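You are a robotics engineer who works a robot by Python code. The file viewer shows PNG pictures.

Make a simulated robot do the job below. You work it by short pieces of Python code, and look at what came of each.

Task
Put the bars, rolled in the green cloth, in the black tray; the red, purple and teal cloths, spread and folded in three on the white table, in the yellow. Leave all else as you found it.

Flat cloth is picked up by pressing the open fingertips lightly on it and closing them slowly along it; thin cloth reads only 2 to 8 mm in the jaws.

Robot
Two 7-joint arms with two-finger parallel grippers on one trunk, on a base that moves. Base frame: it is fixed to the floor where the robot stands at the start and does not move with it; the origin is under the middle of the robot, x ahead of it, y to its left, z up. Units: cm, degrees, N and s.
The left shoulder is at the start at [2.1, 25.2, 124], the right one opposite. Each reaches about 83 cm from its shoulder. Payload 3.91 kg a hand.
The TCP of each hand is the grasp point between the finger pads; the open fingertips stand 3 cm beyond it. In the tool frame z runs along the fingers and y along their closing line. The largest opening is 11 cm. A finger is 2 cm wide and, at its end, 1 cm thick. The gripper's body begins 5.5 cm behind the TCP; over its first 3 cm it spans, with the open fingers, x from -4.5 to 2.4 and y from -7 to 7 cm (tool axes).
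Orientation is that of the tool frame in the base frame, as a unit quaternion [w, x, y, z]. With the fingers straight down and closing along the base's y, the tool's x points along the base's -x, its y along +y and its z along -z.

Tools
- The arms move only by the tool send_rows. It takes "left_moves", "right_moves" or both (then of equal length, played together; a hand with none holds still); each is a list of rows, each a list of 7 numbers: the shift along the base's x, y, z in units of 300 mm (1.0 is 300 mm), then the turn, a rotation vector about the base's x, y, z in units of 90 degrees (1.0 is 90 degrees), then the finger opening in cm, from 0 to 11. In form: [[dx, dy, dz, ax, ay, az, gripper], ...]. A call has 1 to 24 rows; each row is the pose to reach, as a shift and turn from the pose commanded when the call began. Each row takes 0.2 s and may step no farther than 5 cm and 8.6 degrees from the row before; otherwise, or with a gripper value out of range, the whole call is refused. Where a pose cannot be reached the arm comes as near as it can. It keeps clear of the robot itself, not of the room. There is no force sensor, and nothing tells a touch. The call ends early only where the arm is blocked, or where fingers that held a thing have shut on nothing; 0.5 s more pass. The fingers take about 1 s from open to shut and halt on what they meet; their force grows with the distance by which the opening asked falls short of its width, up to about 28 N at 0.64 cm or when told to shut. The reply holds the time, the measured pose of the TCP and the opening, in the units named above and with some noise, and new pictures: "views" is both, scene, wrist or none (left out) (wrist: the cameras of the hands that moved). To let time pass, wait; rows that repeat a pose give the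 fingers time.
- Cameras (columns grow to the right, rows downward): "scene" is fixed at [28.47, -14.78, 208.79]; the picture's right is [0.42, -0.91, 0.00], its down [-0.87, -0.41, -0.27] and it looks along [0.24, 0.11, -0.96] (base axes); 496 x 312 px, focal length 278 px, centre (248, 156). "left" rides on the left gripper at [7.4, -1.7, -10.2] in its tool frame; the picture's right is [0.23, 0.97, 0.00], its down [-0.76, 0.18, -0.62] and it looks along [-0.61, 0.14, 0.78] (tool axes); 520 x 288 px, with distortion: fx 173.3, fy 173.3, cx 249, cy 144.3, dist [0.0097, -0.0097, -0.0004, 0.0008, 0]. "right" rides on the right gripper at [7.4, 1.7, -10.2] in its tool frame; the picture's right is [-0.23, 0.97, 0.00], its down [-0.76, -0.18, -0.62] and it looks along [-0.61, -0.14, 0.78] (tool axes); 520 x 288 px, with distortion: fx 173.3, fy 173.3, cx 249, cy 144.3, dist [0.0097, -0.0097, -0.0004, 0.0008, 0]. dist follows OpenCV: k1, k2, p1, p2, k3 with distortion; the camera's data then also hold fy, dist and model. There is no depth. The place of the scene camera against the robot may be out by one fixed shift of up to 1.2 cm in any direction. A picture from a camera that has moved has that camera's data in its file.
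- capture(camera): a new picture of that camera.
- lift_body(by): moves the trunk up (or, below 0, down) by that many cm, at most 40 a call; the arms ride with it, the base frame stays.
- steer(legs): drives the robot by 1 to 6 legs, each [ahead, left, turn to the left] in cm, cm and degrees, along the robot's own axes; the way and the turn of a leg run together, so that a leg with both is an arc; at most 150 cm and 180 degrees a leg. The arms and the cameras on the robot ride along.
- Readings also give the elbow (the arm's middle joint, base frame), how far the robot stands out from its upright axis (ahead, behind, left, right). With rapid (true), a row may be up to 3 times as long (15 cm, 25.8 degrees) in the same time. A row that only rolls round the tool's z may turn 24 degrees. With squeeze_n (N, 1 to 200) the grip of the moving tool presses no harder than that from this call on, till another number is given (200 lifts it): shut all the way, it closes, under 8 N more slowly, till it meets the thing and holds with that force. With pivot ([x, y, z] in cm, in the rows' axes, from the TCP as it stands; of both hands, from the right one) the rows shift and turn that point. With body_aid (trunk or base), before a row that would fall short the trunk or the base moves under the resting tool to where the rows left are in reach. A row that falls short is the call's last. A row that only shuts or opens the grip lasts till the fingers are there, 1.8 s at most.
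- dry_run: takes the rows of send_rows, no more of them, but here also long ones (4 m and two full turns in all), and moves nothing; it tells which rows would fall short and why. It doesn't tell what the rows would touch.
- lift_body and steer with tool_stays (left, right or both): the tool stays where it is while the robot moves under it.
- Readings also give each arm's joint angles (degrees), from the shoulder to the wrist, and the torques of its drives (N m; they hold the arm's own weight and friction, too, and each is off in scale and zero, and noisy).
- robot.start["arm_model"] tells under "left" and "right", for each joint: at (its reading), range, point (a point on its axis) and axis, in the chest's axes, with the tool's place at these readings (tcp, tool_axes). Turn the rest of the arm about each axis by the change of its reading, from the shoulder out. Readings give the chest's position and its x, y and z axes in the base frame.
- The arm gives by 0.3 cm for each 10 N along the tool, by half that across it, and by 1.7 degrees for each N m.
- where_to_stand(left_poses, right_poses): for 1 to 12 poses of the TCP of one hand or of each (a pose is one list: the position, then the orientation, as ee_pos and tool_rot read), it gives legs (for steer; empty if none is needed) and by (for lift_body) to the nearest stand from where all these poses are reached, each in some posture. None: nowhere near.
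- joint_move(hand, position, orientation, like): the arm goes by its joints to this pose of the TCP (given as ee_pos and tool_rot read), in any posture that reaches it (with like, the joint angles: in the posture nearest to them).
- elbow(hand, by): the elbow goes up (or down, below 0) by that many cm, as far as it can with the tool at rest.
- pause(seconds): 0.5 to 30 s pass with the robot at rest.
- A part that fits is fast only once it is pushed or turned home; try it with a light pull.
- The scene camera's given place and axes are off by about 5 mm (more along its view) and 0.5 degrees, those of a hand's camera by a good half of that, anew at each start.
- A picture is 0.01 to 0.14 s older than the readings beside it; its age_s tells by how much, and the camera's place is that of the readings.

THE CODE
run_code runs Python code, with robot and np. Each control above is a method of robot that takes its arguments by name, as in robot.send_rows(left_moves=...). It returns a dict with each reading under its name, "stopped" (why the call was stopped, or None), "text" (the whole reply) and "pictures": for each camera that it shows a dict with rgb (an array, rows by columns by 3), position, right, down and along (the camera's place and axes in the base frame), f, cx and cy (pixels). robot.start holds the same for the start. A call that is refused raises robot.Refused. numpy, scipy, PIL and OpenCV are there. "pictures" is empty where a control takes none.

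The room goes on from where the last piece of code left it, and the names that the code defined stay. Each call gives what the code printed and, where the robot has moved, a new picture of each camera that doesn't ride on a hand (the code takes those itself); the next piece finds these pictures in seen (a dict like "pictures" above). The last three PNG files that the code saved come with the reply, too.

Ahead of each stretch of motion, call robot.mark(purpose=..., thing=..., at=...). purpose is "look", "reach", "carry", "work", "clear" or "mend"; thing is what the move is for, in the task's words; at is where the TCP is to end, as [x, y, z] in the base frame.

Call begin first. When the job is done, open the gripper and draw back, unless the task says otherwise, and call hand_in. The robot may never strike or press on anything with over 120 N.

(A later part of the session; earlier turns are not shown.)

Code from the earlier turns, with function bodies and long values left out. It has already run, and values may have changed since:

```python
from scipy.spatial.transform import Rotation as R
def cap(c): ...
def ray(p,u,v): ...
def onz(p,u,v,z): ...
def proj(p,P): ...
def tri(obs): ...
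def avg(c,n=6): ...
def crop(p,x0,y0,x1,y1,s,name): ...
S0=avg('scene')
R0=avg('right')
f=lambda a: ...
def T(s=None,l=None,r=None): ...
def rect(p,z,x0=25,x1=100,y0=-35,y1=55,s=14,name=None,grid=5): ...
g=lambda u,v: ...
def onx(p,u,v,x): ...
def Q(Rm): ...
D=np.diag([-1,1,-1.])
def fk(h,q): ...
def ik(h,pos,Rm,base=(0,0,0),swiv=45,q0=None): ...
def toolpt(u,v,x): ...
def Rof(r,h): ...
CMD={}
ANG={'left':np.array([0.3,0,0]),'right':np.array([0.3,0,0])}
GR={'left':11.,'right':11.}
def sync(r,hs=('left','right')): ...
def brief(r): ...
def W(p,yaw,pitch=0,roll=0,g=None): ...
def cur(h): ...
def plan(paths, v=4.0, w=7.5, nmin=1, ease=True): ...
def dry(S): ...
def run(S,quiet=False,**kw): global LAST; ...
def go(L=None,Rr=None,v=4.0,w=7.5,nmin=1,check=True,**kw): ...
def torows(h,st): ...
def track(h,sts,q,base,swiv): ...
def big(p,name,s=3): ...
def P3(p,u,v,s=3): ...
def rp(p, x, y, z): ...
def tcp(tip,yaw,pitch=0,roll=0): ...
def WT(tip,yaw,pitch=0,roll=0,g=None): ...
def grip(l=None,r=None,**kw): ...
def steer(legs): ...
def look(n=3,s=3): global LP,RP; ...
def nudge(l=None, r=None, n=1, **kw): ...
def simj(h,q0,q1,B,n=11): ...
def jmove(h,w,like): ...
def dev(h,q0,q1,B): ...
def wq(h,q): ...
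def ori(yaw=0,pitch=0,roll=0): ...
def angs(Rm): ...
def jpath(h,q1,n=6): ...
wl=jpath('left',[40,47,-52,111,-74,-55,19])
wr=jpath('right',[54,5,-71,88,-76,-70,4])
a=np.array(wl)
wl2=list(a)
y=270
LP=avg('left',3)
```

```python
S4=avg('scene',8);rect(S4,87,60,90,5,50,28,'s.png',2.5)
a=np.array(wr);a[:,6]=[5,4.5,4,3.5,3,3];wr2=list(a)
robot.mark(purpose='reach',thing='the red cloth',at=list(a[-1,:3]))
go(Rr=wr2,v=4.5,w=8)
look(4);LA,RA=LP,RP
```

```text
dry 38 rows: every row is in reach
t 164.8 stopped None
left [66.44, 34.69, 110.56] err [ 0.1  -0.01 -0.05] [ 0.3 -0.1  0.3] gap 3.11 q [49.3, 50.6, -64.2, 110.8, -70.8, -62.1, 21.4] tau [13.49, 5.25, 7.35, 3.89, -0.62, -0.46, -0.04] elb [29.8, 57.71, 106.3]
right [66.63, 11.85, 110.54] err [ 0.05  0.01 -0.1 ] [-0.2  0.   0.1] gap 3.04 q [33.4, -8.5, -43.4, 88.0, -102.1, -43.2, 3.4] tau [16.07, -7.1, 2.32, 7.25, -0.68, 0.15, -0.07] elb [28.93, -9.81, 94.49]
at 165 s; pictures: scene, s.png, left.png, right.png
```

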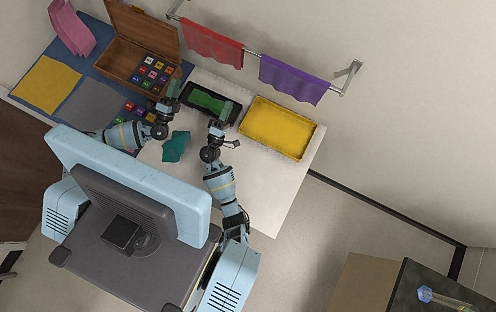

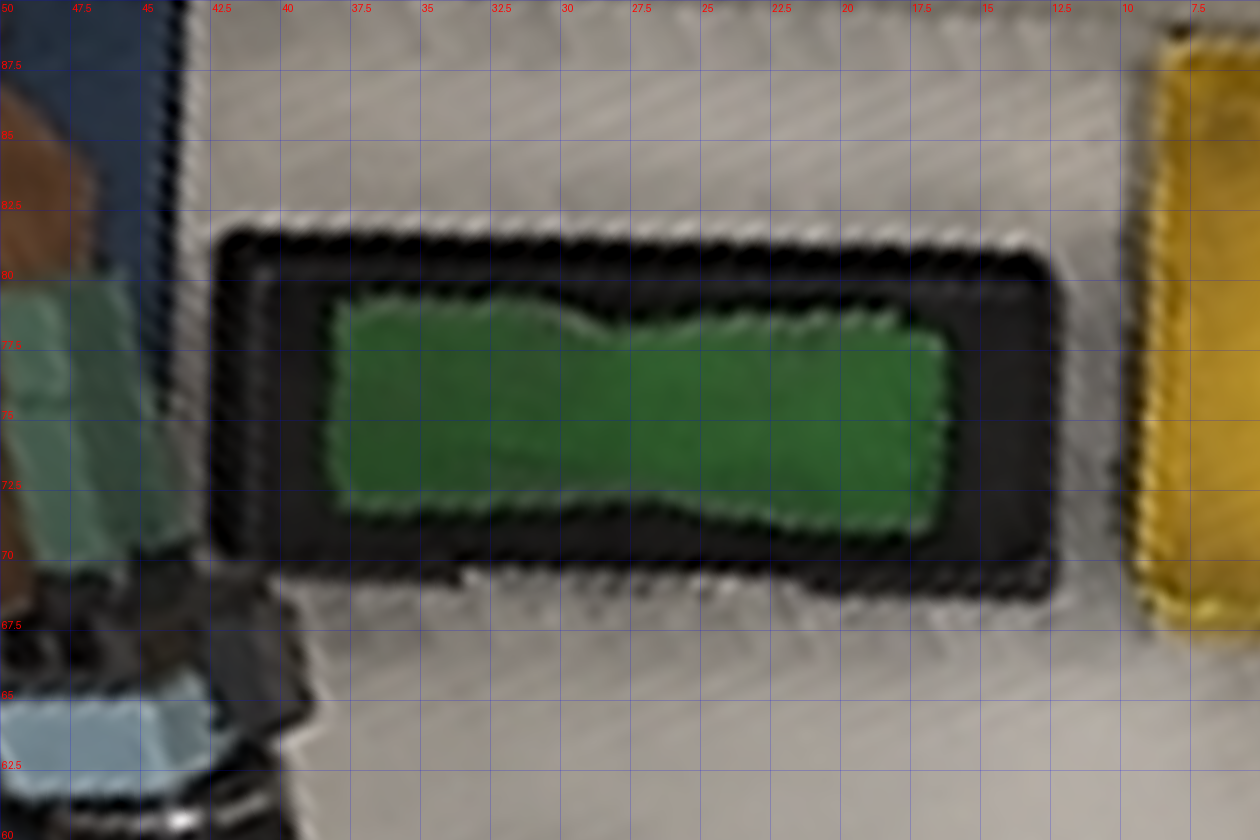

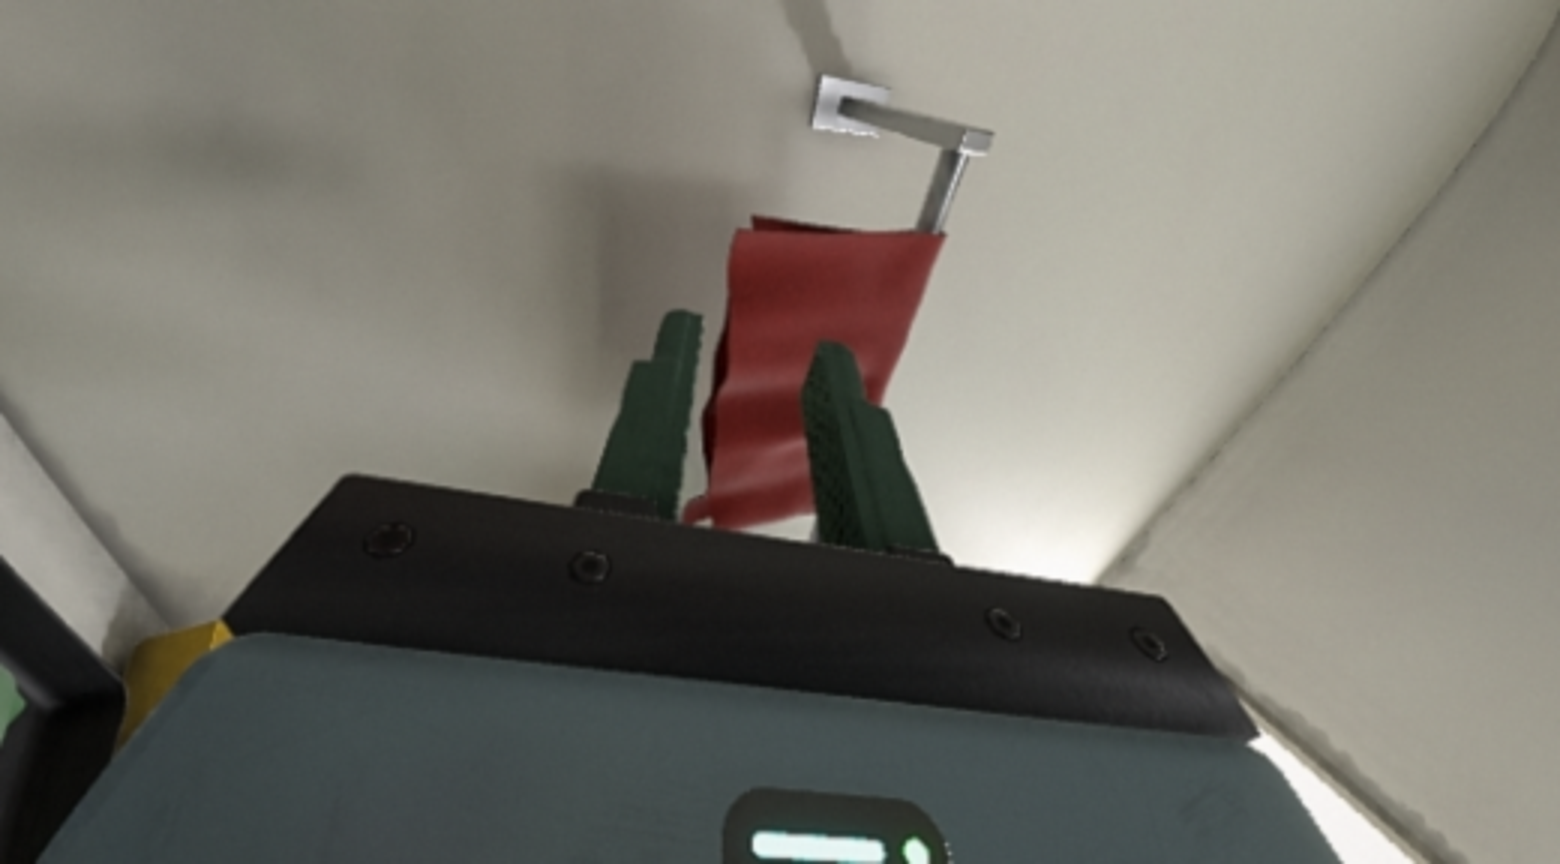

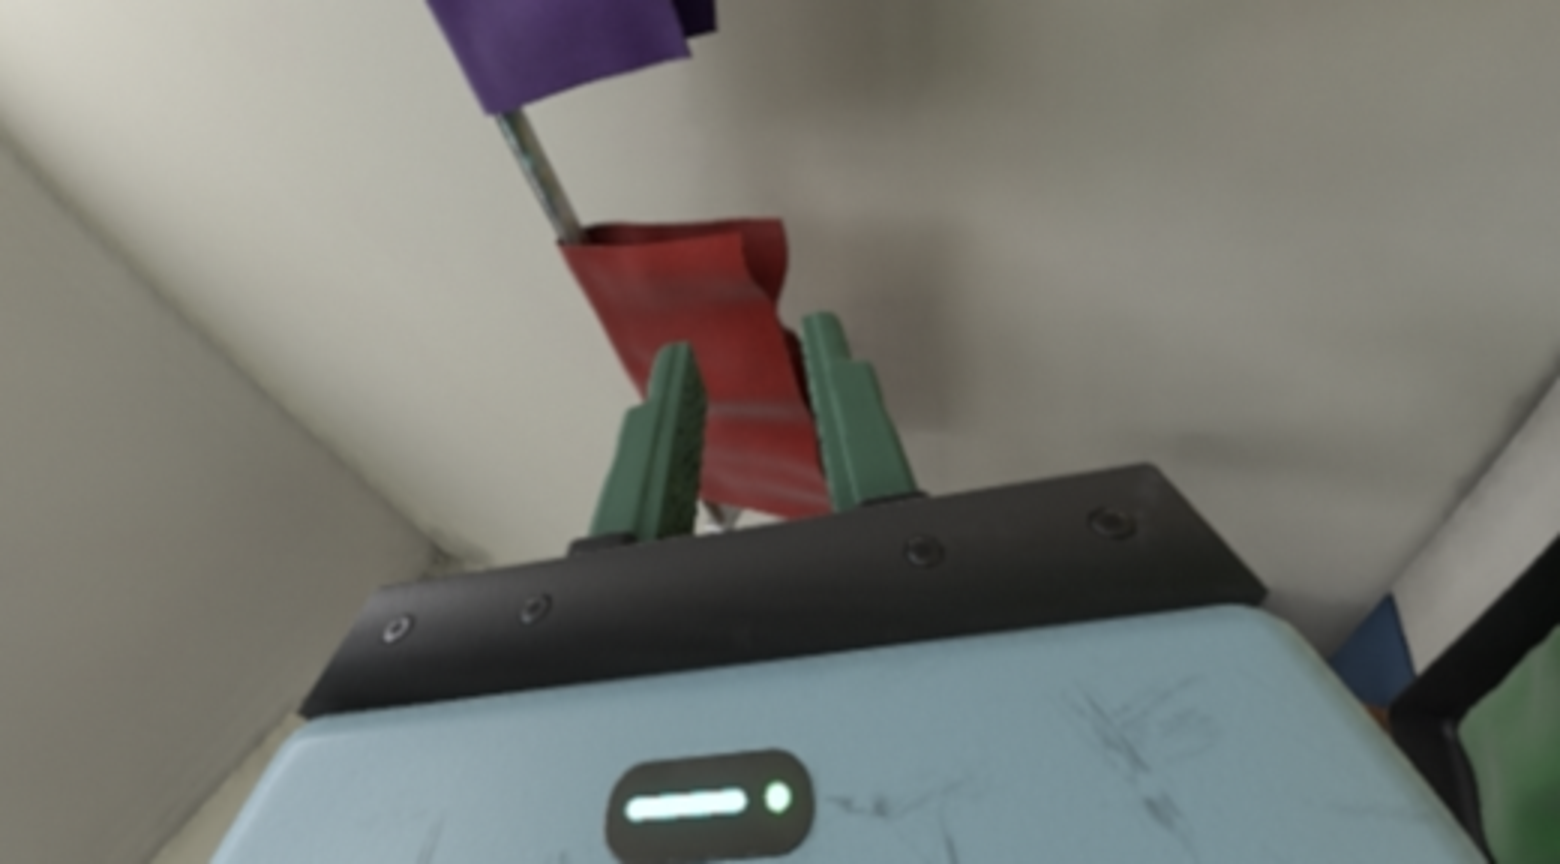

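```python
def SG(u,v): return (S0,*g(u,v))
print('front L',tri([P3(LA,736,229),SG(350,235)]))
print('front R',tri([P3(RA,742,232),SG(662,358)]),tri([P3(RA,742,232),P3(LA,712,527)]))
print('back R',tri([P3(RA,781,219),SG(678,345)]),tri([P3(RA,781,219),P3(LA,683,520)]))
print('rail L',tri([P3(LA,945,235),SG(300,62)]),'rail R',tri([P3(RA,558,241),SG(678,232)]))
print('purple front L',tri([P3(RA,692,56),SG(772,412)]))
print('plate',tri([P3(LA,848,104),P3(R0,1345,712)]))
crop(LA,210,55,330,185,8,'left.png');crop(RA,170,55,290,185,8,'right.png')
crop(S4,170,10,340,115,8,'s.png')
```

```text
front L (array([ 80.23,  34.55, 117.26]), [0.1, 0.1])
front R (array([ 80.16,  12.41, 118.13]), [0.15, 0.15]) (array([ 80.37,  12.46, 118.95]), [0.6, 0.6])
back R (array([ 82.06,  12.45, 116.89]), [0.04, 0.04]) (array([ 81.63,  12.42, 117.22]), [0.49, 0.49])
rail L (array([ 80.55,  34.43, 132.  ]), [0.03, 0.03]) rail R (array([ 80.15,  11.48, 130.88]), [0.25, 0.25])
purple front L (array([ 79.69,   4.99, 117.89]), [0.1, 0.1])
plate (array([ 88.94,  39.12, 128.25]), [0.44, 0.44])
at 165 s; pictures: left.png, right.png, s.png
```

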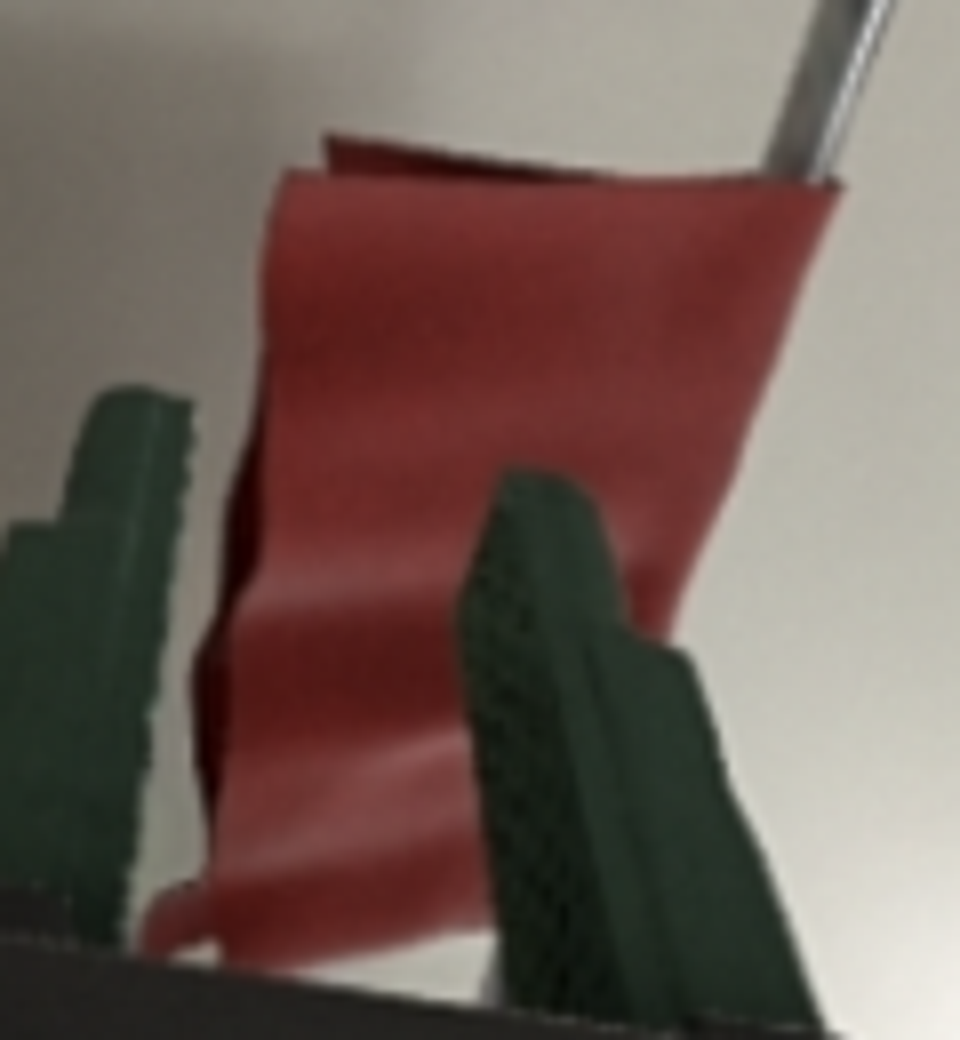

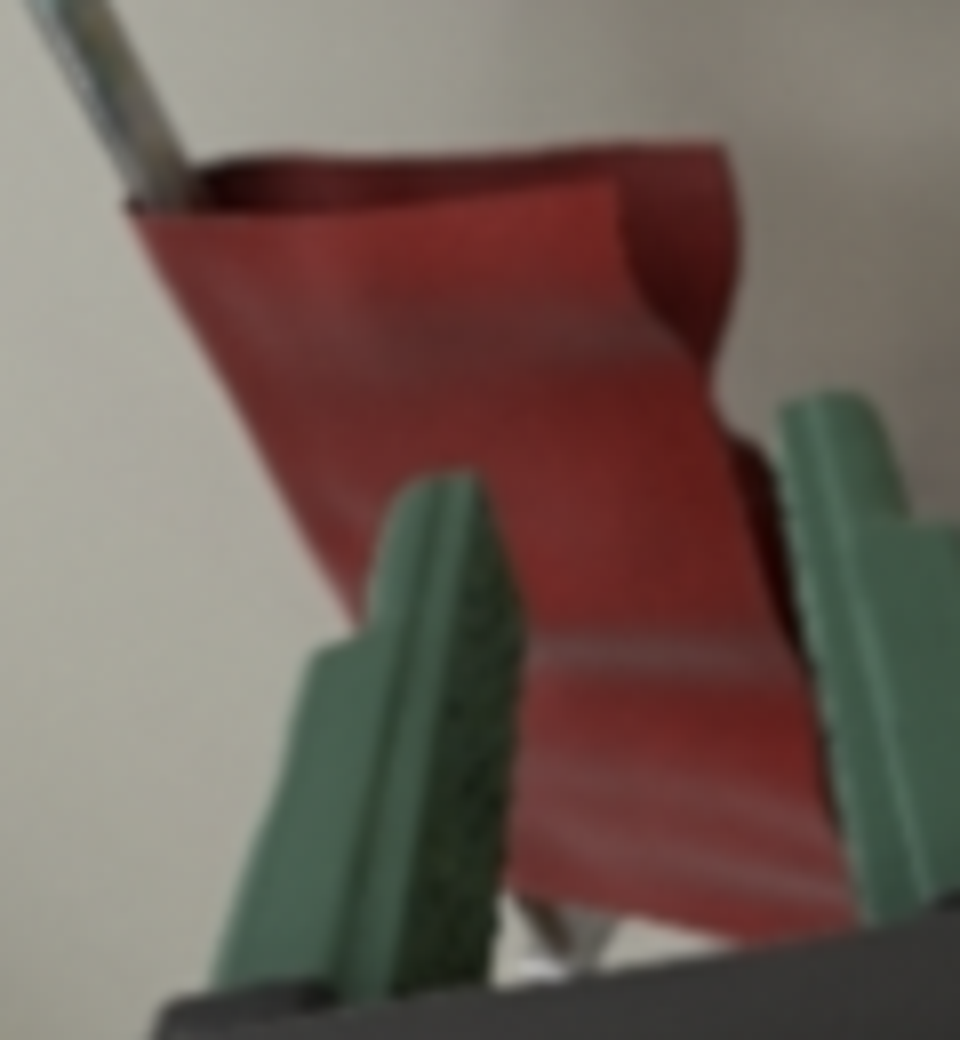

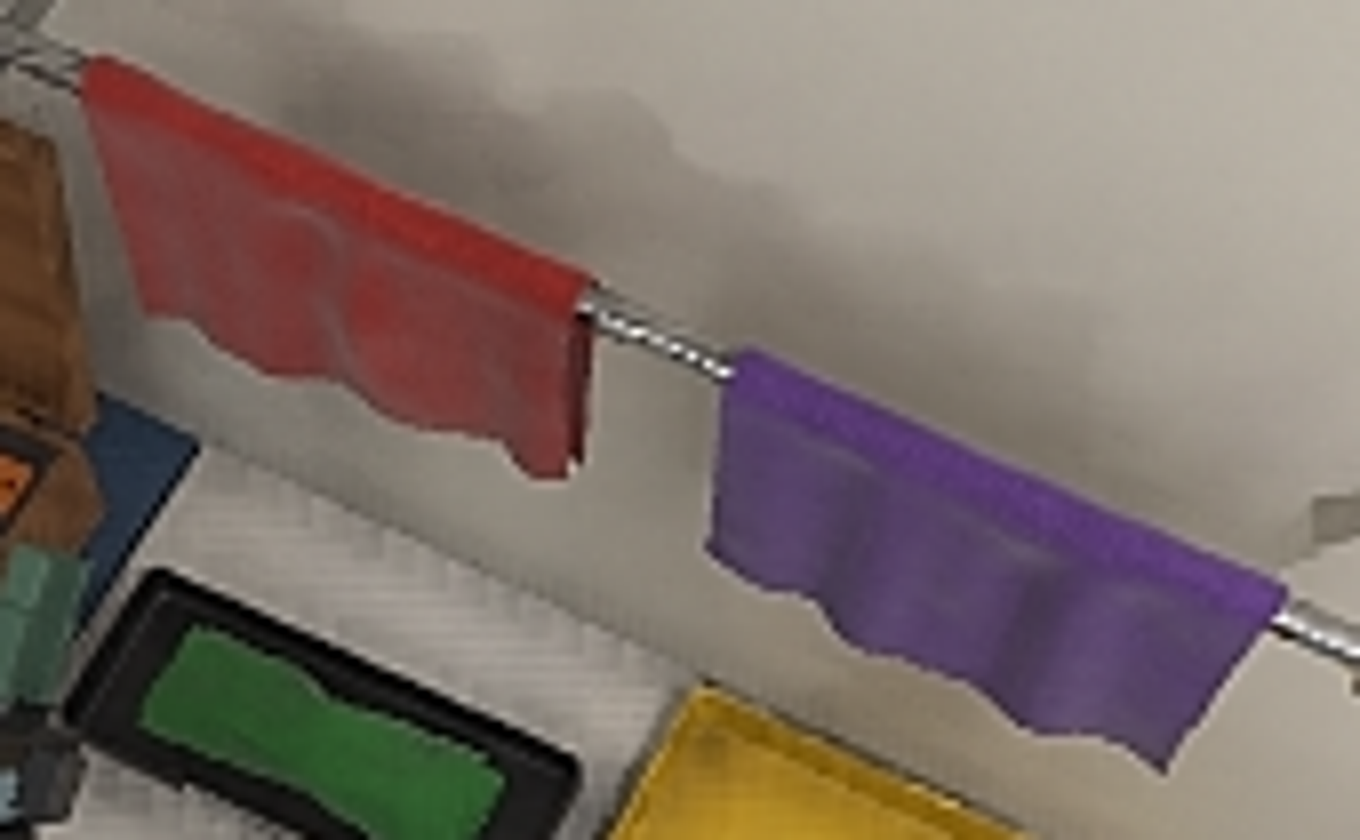

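```python
robot.mark(purpose='reach',thing='the lower corners of the red cloth',at=list(tcp([76.8,33,114.5],268,135)))
go(L=[WT([76.8,33,114.6],268,135,0,3)],Rr=[WT([76.8,13.4,115],-272,135,0,3)],v=2.5,w=5)
look(4);LB,RB=LP,RP
```

```text
dry 4 rows: every row is in reach
t 166.1 stopped None
left [74.73, 32.93, 112.47] err [ 0.05 -0.07 -0.01] [-0.3  0.  -0.1] gap 3.11 q [59.3, 34.9, -66.2, 80.4, -92.6, -65.0, 43.1] tau [17.33, 3.42, 7.31, 3.51, -0.33, -0.51, -0.05] elb [36.7, 50.49, 105.4]
right [74.79, 13.44, 112.93] err [0.11 0.04 0.05] [ 0.2 -0.4 -0.1] gap 3.04 q [57.0, -12.0, -50.7, 49.7, -118.1, -61.7, 37.6] tau [21.0, -4.98, 3.47, 6.31, -0.47, -0.25, -0.02] elb [39.0, -7.51, 102.71]
at 166 s; pictures: scene, left.png, right.png
```

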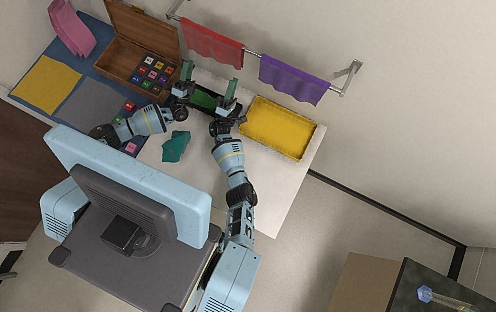

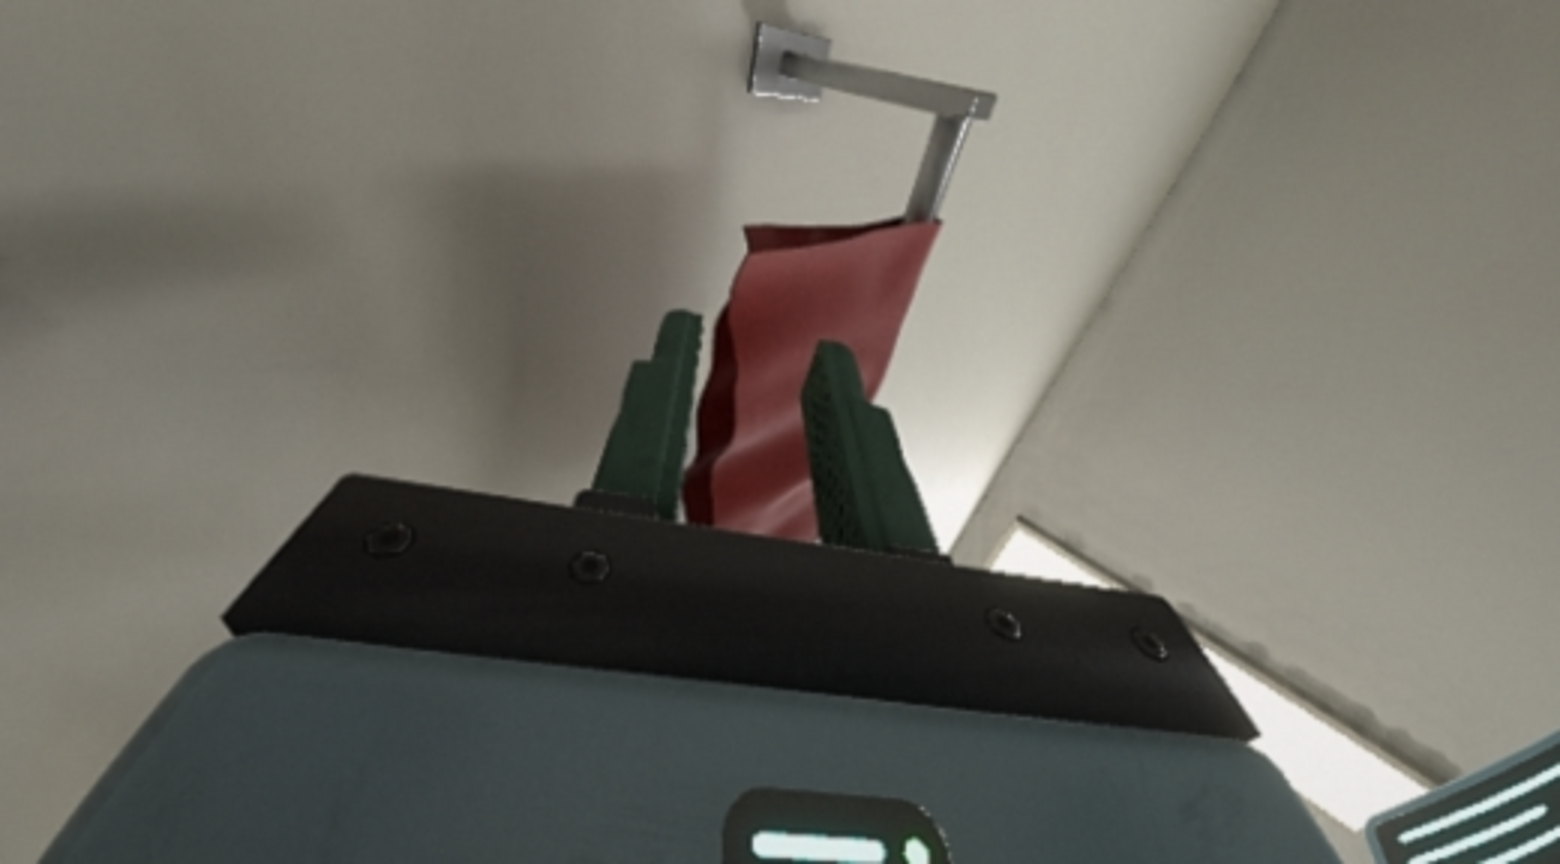

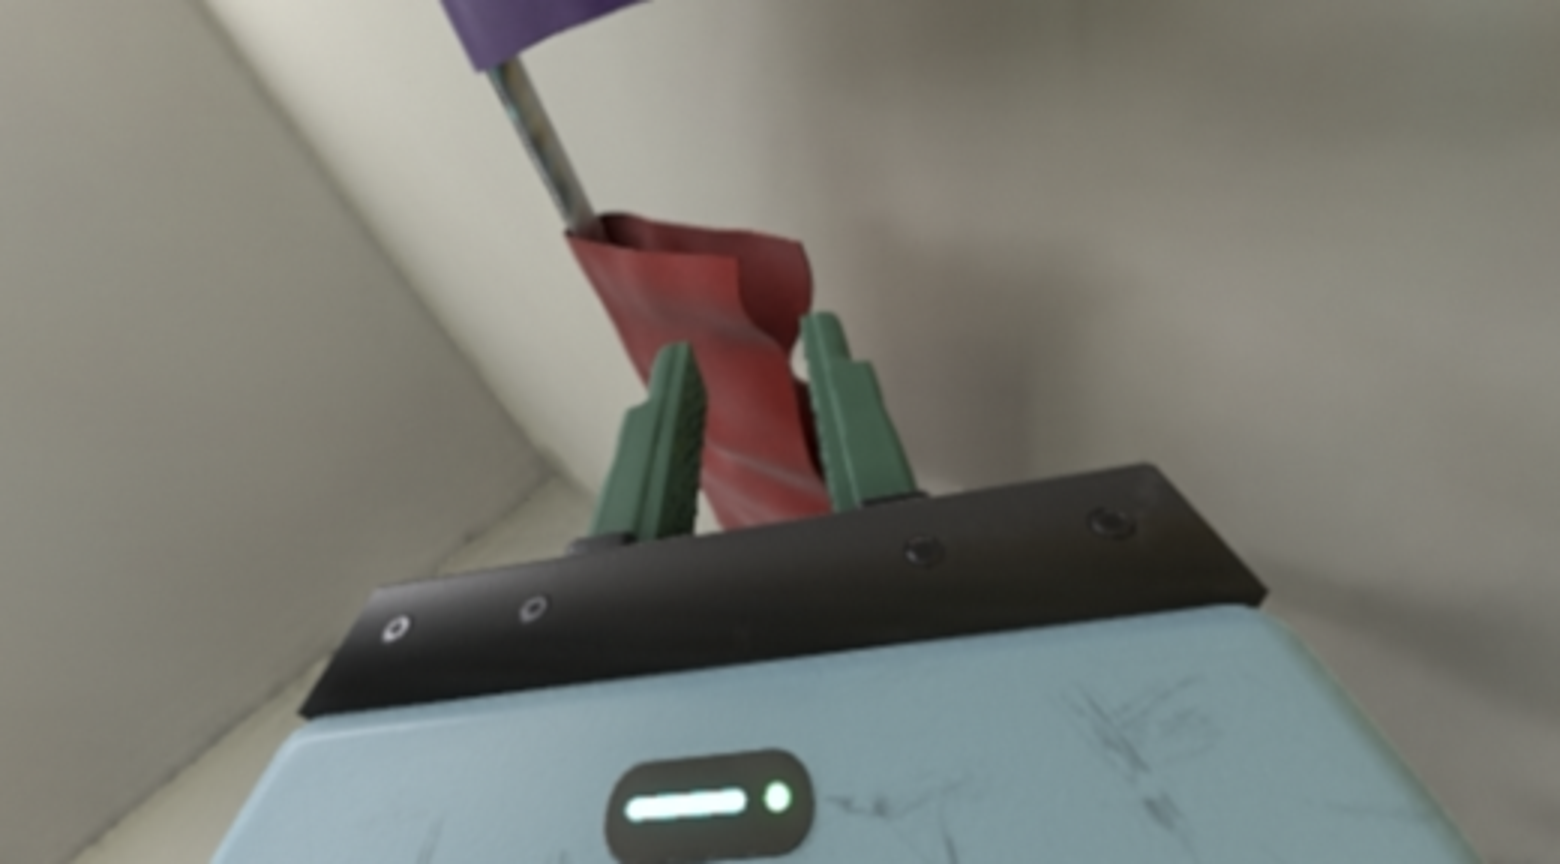

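```python
print('L front',tri([P3(LA,736,229),P3(LB,748,254)]),'back',tri([P3(LA,752,216),P3(LB,744,226)]))
print('R front',tri([P3(RA,742,232),P3(RB,736,258)]),'back',tri([P3(RA,781,219),P3(RB,802,242)]))
print('rail L',tri([P3(LA,945,235),P3(LB,941,219)]),'rail R',tri([P3(RA,558,241),P3(RB,566,233)]))
print('plate',tri([P3(LA,820,75),P3(LB,759,22)]))
crop(LB,215,60,305,180,9,'left.png');crop(RB,200,60,290,180,9,'right.png')
```

```text
L front (array([ 79.45,  34.68, 116.76]), [0.05, 0.05]) back (array([ 81.75,  34.58, 118.87]), [0.05, 0.05])
R front (array([ 79.65,  11.99, 117.77]), [0.08, 0.08]) back (array([ 81.84,  12.34, 116.8 ]), [0.07, 0.07])
rail L (array([ 80.03,  34.57, 131.35]), [0.01, 0.01]) rail R (array([ 79.86,  11.66, 130.65]), [0.01, 0.01])
plate (array([ 91.24,  40.44, 127.63]), [0.07, 0.07])
at 166 s; pictures: left.png, right.png
```

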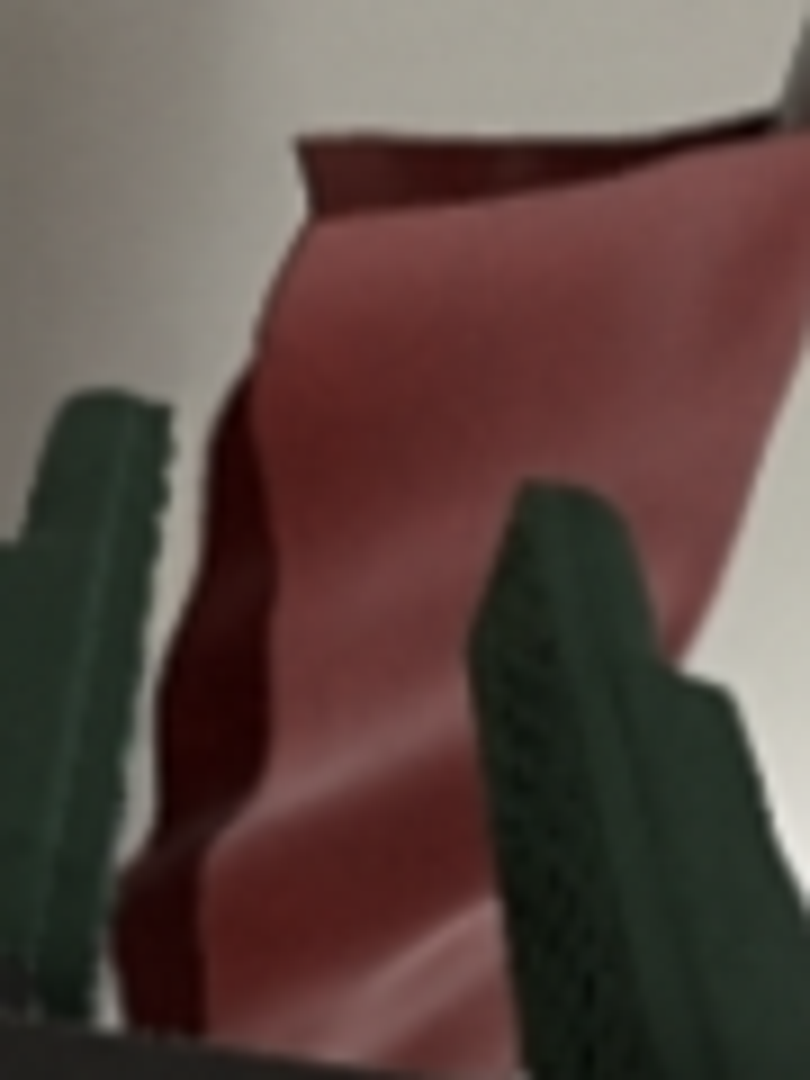

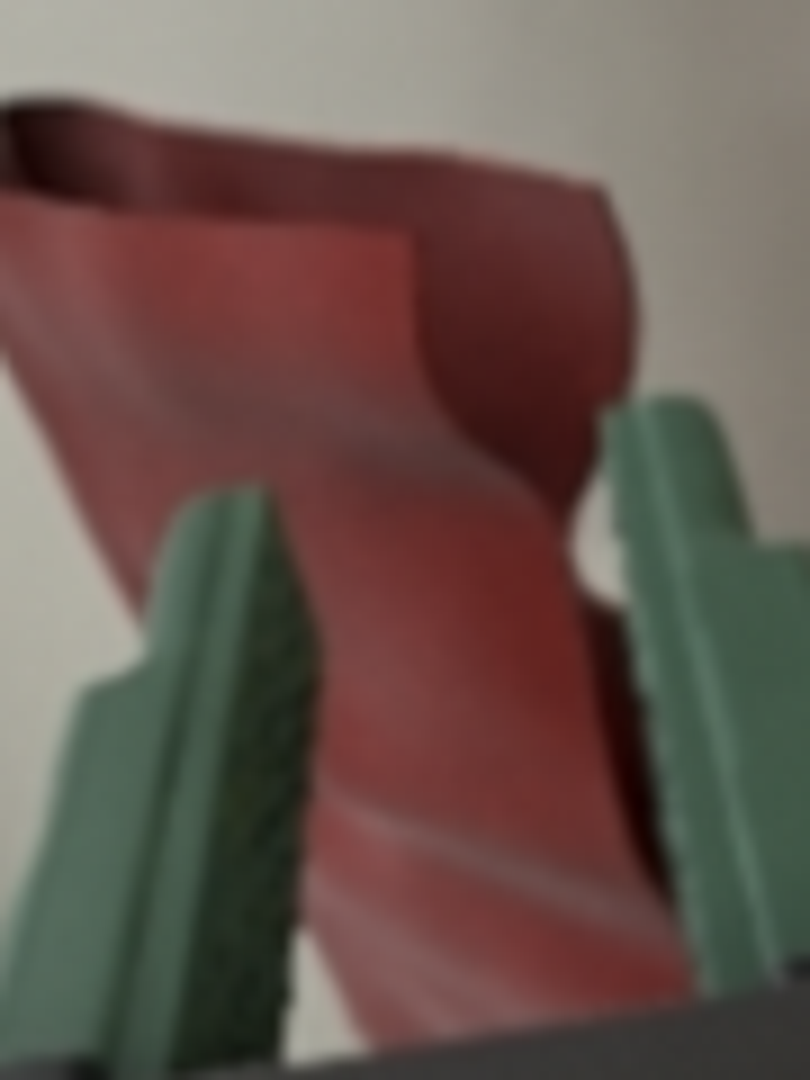

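```python
robot.mark(purpose='reach',thing='the lower corners of the red cloth',at=list(tcp([81,33.2,118.6],268,135)))
go(L=[WT([79.3,33.2,116.5],268,135,0,3),WT([80.9,33.2,118.6],268,135,0,3)],Rr=[WT([79,13.5,117.5],-272,135,0,3),WT([80.4,13.5,119.6],-272,135,0,3)],v=1)
look(3)
```

```text
dry 6 rows: every row is in reach
t 167.6 stopped None
left [78.84, 33.13, 116.46] err [ 0.06 -0.07 -0.02] [-0.1  0.1 -0. ] gap 3.11 q [65.2, 31.9, -64.8, 74.0, -91.4, -59.6, 45.1] tau [19.07, 2.34, 7.17, 3.29, -0.31, -0.55, -0.06] elb [39.29, 48.99, 107.3]
right [78.36, 13.57, 117.49] err [0.08 0.07 0.01] [ 0.1 -0.2 -0.1] gap 3.04 q [64.8, -14.3, -48.6, 43.0, -116.0, -58.8, 39.1] tau [22.59, -4.36, 3.67, 6.29, -0.41, -0.21, -0.06] elb [41.42, -6.21, 106.51]
at 168 s; pictures: scene, left.png, right.png
```

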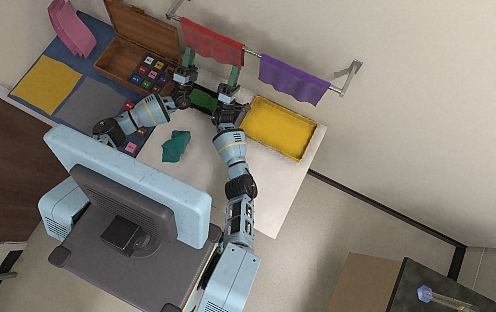

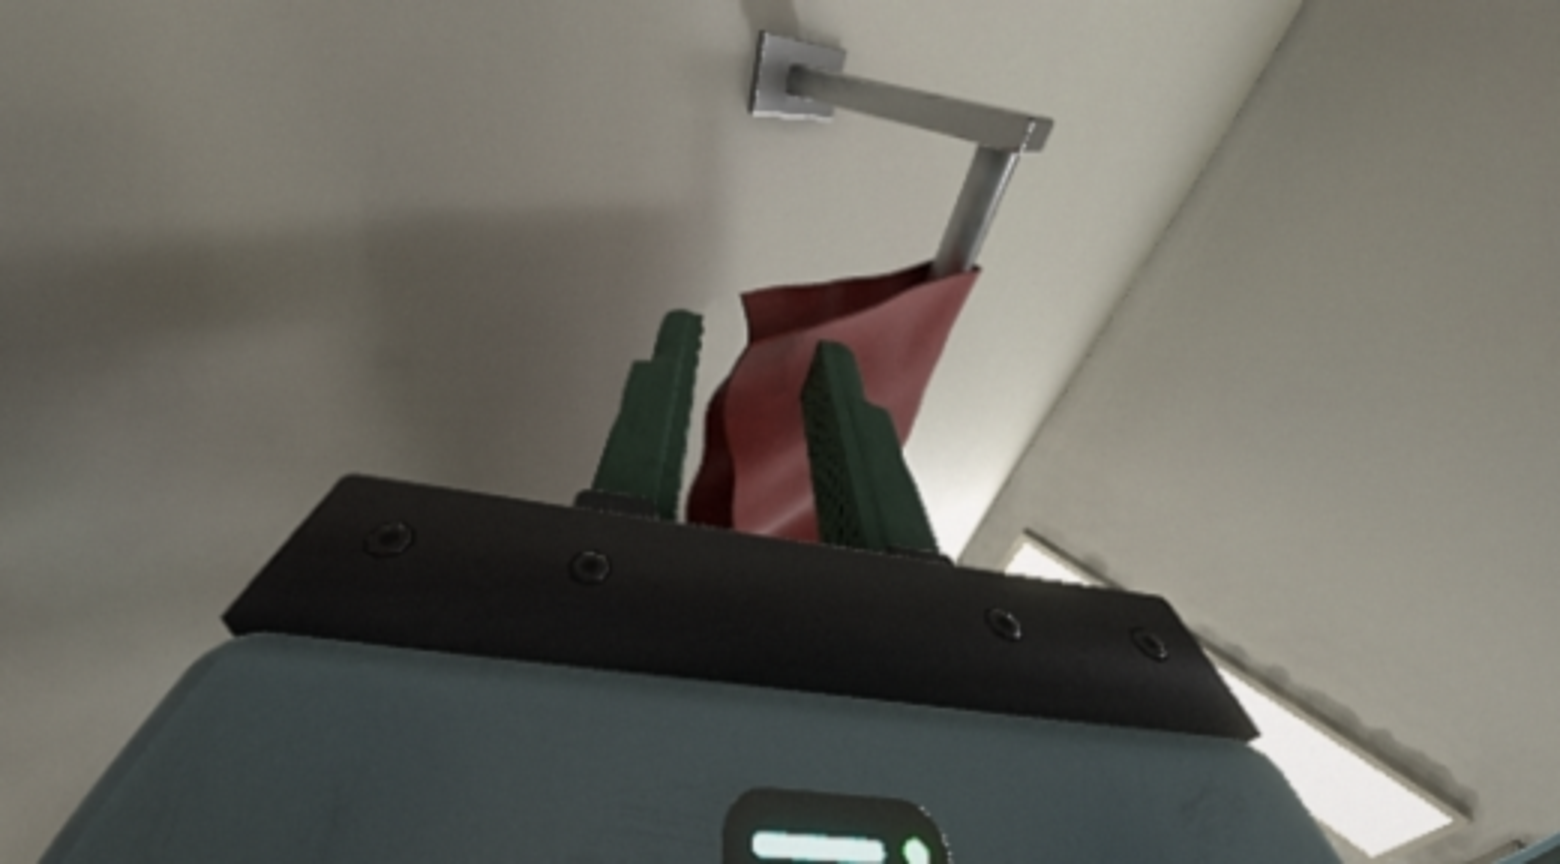

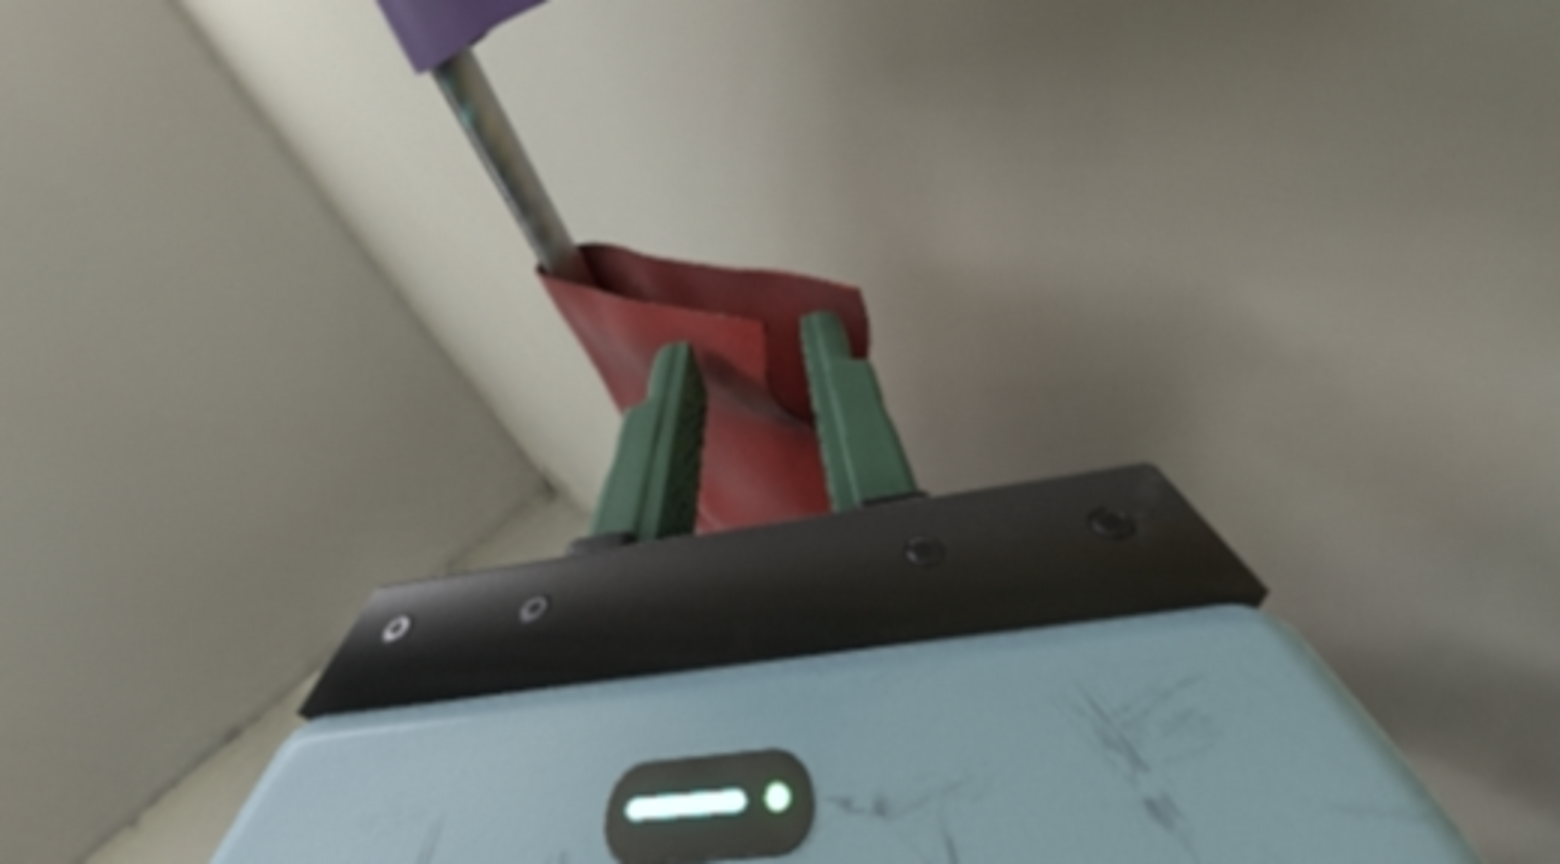

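```python
def intool(h,X): return (CMD[h][1].T@(np.array(X)-CMD[h][0])).round(2)
for h,ob in(('left',[P3(LA,736,229),P3(LB,748,254),P3(LP,749,346)]),('left',[P3(LA,752,216),P3(LB,744,226),P3(LP,741,294)]),
            ('right',[P3(RA,742,232),P3(RB,736,258),P3(RP,762,320)]),('right',[P3(RA,781,219),P3(RB,802,242),P3(RP,860,289)])):
    X,e=tri(ob);print(h,X,e,intool(h,X));X,e=tri(ob[1:]);print('   ',X,e,intool(h,X))
```

```text
left [ 79.45  34.67 116.75] [0.07, 0.04, 0.03] [ 1.46 -0.33  0.67]
    [ 79.54  34.58 116.84] [0.01, 0.01] [ 1.37 -0.33  0.79]
left [ 81.86  34.53 118.92] [0.07, 0.05, 0.07] [ 1.31 -0.5   3.91]
    [ 81.92  34.46 118.98] [0.05, 0.05] [ 1.24 -0.5   3.99]
right [ 80.11  12.11 118.14] [0.15, 0.14, 0.16] [1.42 0.78 1.76]
    [ 80.6   12.36 118.8 ] [0.12, 0.12] [1.16 0.67 2.58]
right [ 82.69  12.54 117.27] [0.16, 0.27, 0.33] [1.07 3.23 2.97]
    [ 81.84  12.   116.52] [0.28, 0.28] [1.61 3.14 1.84]
at 168 s; pictures: none, as the robot has not moved
```

```python
look(3)
print(CMD, ANG, GR)
import inspect
```

```text
{'left': (array([ 78.77867966,  33.2       , 116.47867966]), array([[-0.02467767, -0.70667603,  0.70710678],
       [ 0.99939083, -0.0348995 ,  0.        ],
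       [ 0.02467767,  0.70667603,  0.70710678]])), 'right': (array([ 78.27867966,  13.5       , 117.47867966]), array([[ 2.46776708e-02,  7.06676031e-01,  7.07106781e-01],
       [-9.99390827e-01,  3.48994967e-02, -5.55111512e-17],
       [-2.46776708e-02, -7.06676031e-01,  7.07106781e-01]]))} {'left': array([268., 135.,   0.]), 'right': array([-272.,  135.,    0.])} {'left': 3.0, 'right': 3.0}
at 168 s; pictures: left.png, right.png
```

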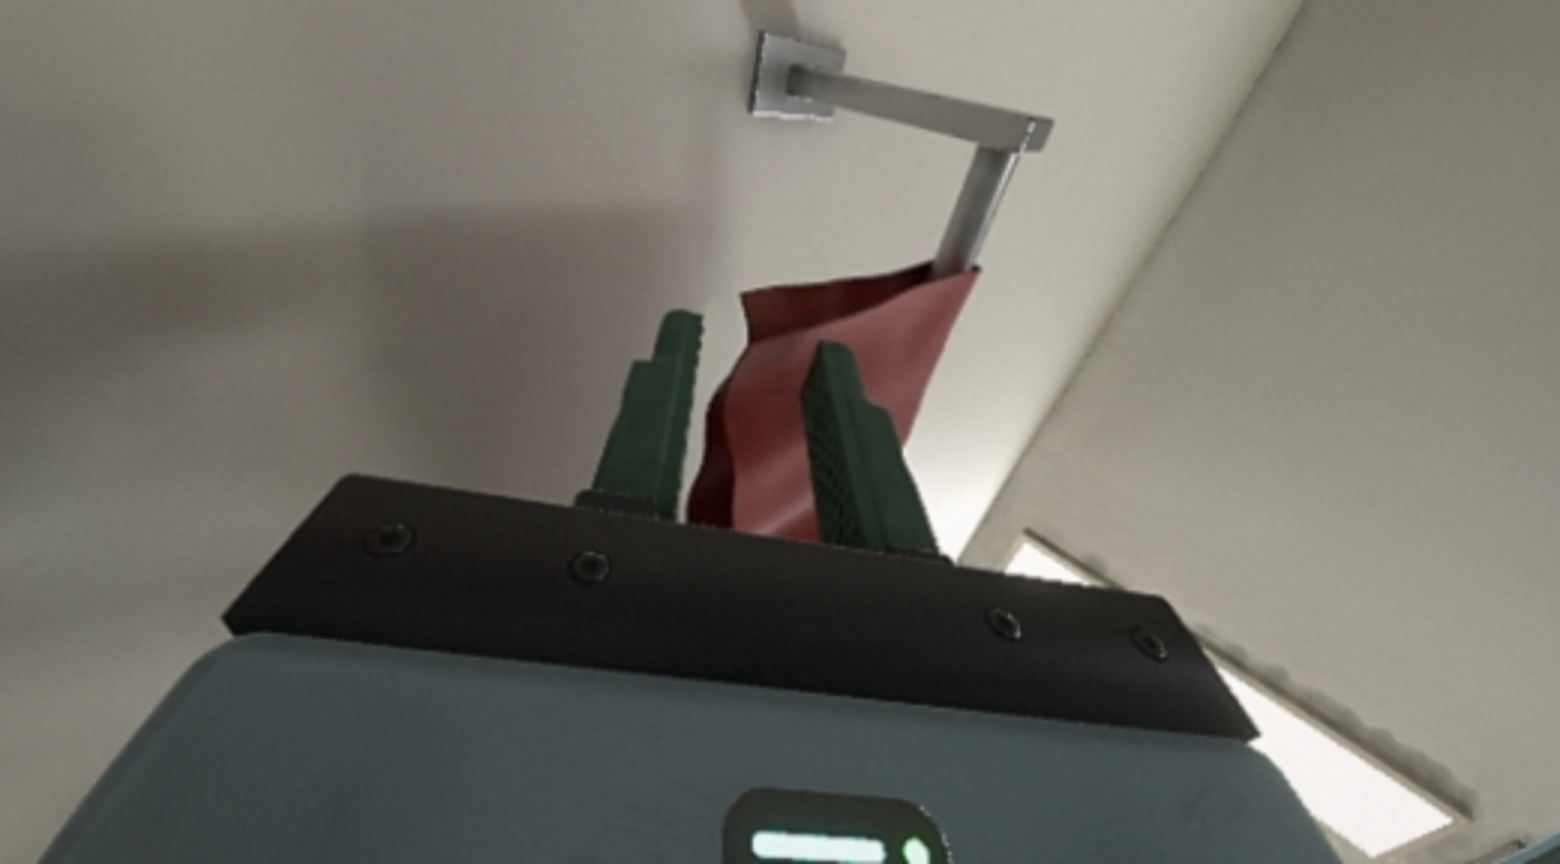

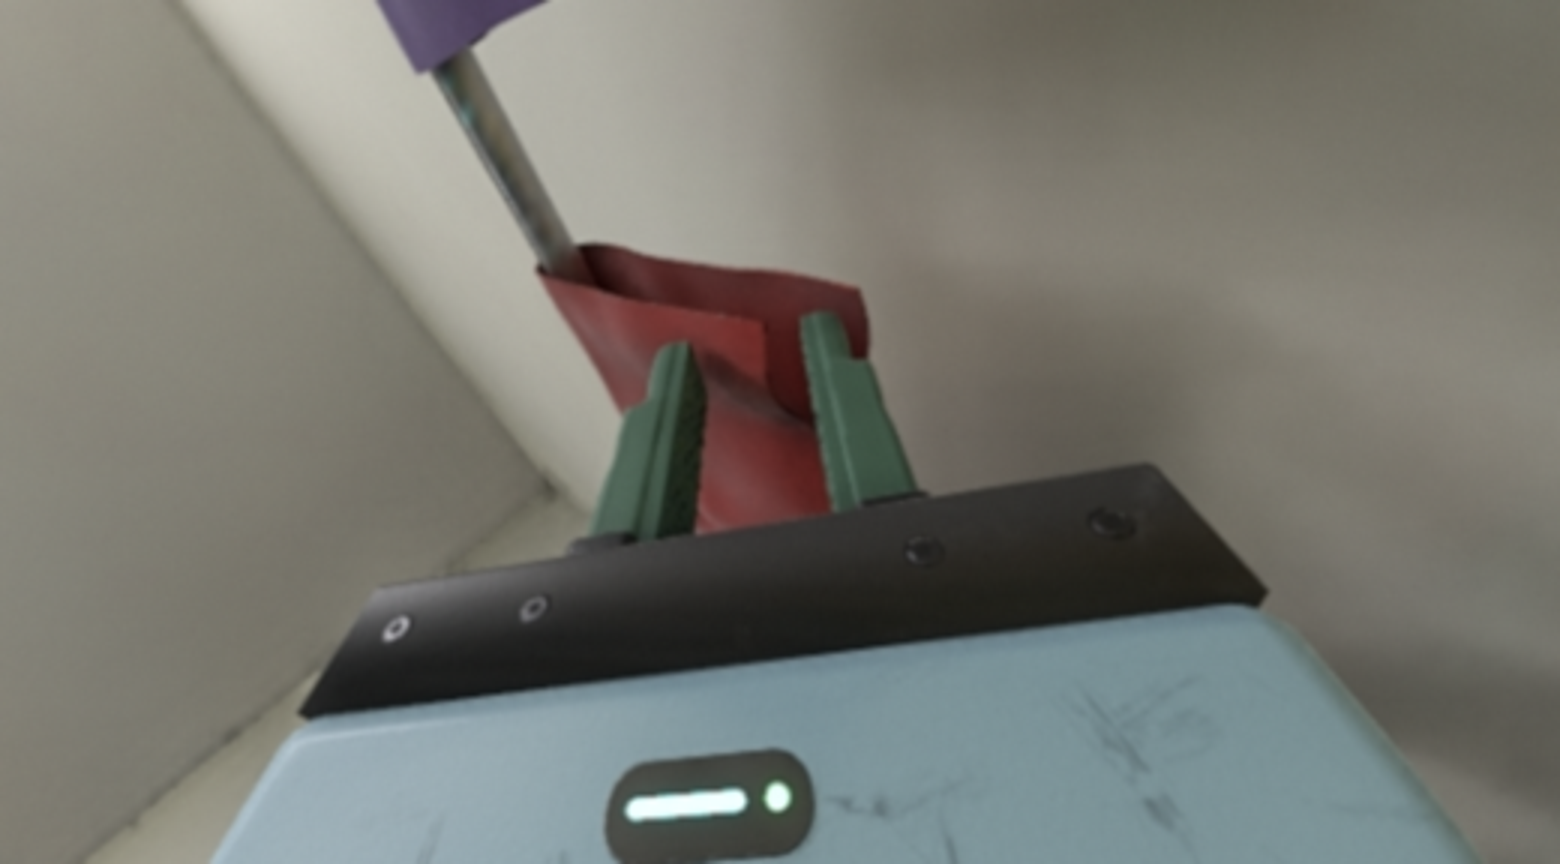

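```python
robot.mark(purpose="reach",thing="red cloth",at=[78.8,13.5,118.0])
S={}
a=cur('left');b=a.copy();b[6]=0
S['left']=np.array([a,np.r_[a[:6],2.2],np.r_[a[:6],1.2],b,b,b])
a=cur('right');b=a.copy();b[:3]+=[0.45,0,0.6]
S['right']=np.array([np.r_[(a[:3]+b[:3])/2,a[3:]],np.r_[b[:6],2.6],np.r_[b[:6],1.4],np.r_[b[:6],0],np.r_[b[:6],0],np.r_[b[:6],0]])
r=run(S)
look(3)
```

```text
t 170.0 stopped None
left [78.88, 33.18, 116.42] err [ 0.1  -0.02 -0.06] [-0.1  0.2 -0.1] gap 0.17 q [65.2, 31.9, -64.8, 73.9, -91.5, -59.6, 45.2] tau [19.23, 2.55, 7.13, 3.11, -0.38, -0.65, -0.01] elb [39.29, 48.99, 107.3]
right [78.81, 13.47, 118.05] err [ 0.08 -0.03 -0.03] [ 0.1 -0.2 -0.1] gap 0.17 q [65.8, -14.6, -48.4, 42.0, -115.7, -58.5, 39.5] tau [23.87, -4.29, 3.31, 6.27, -0.51, -0.25, 0.08] elb [41.7, -6.09, 107.01]
at 170 s; pictures: scene, left.png, right.png
```

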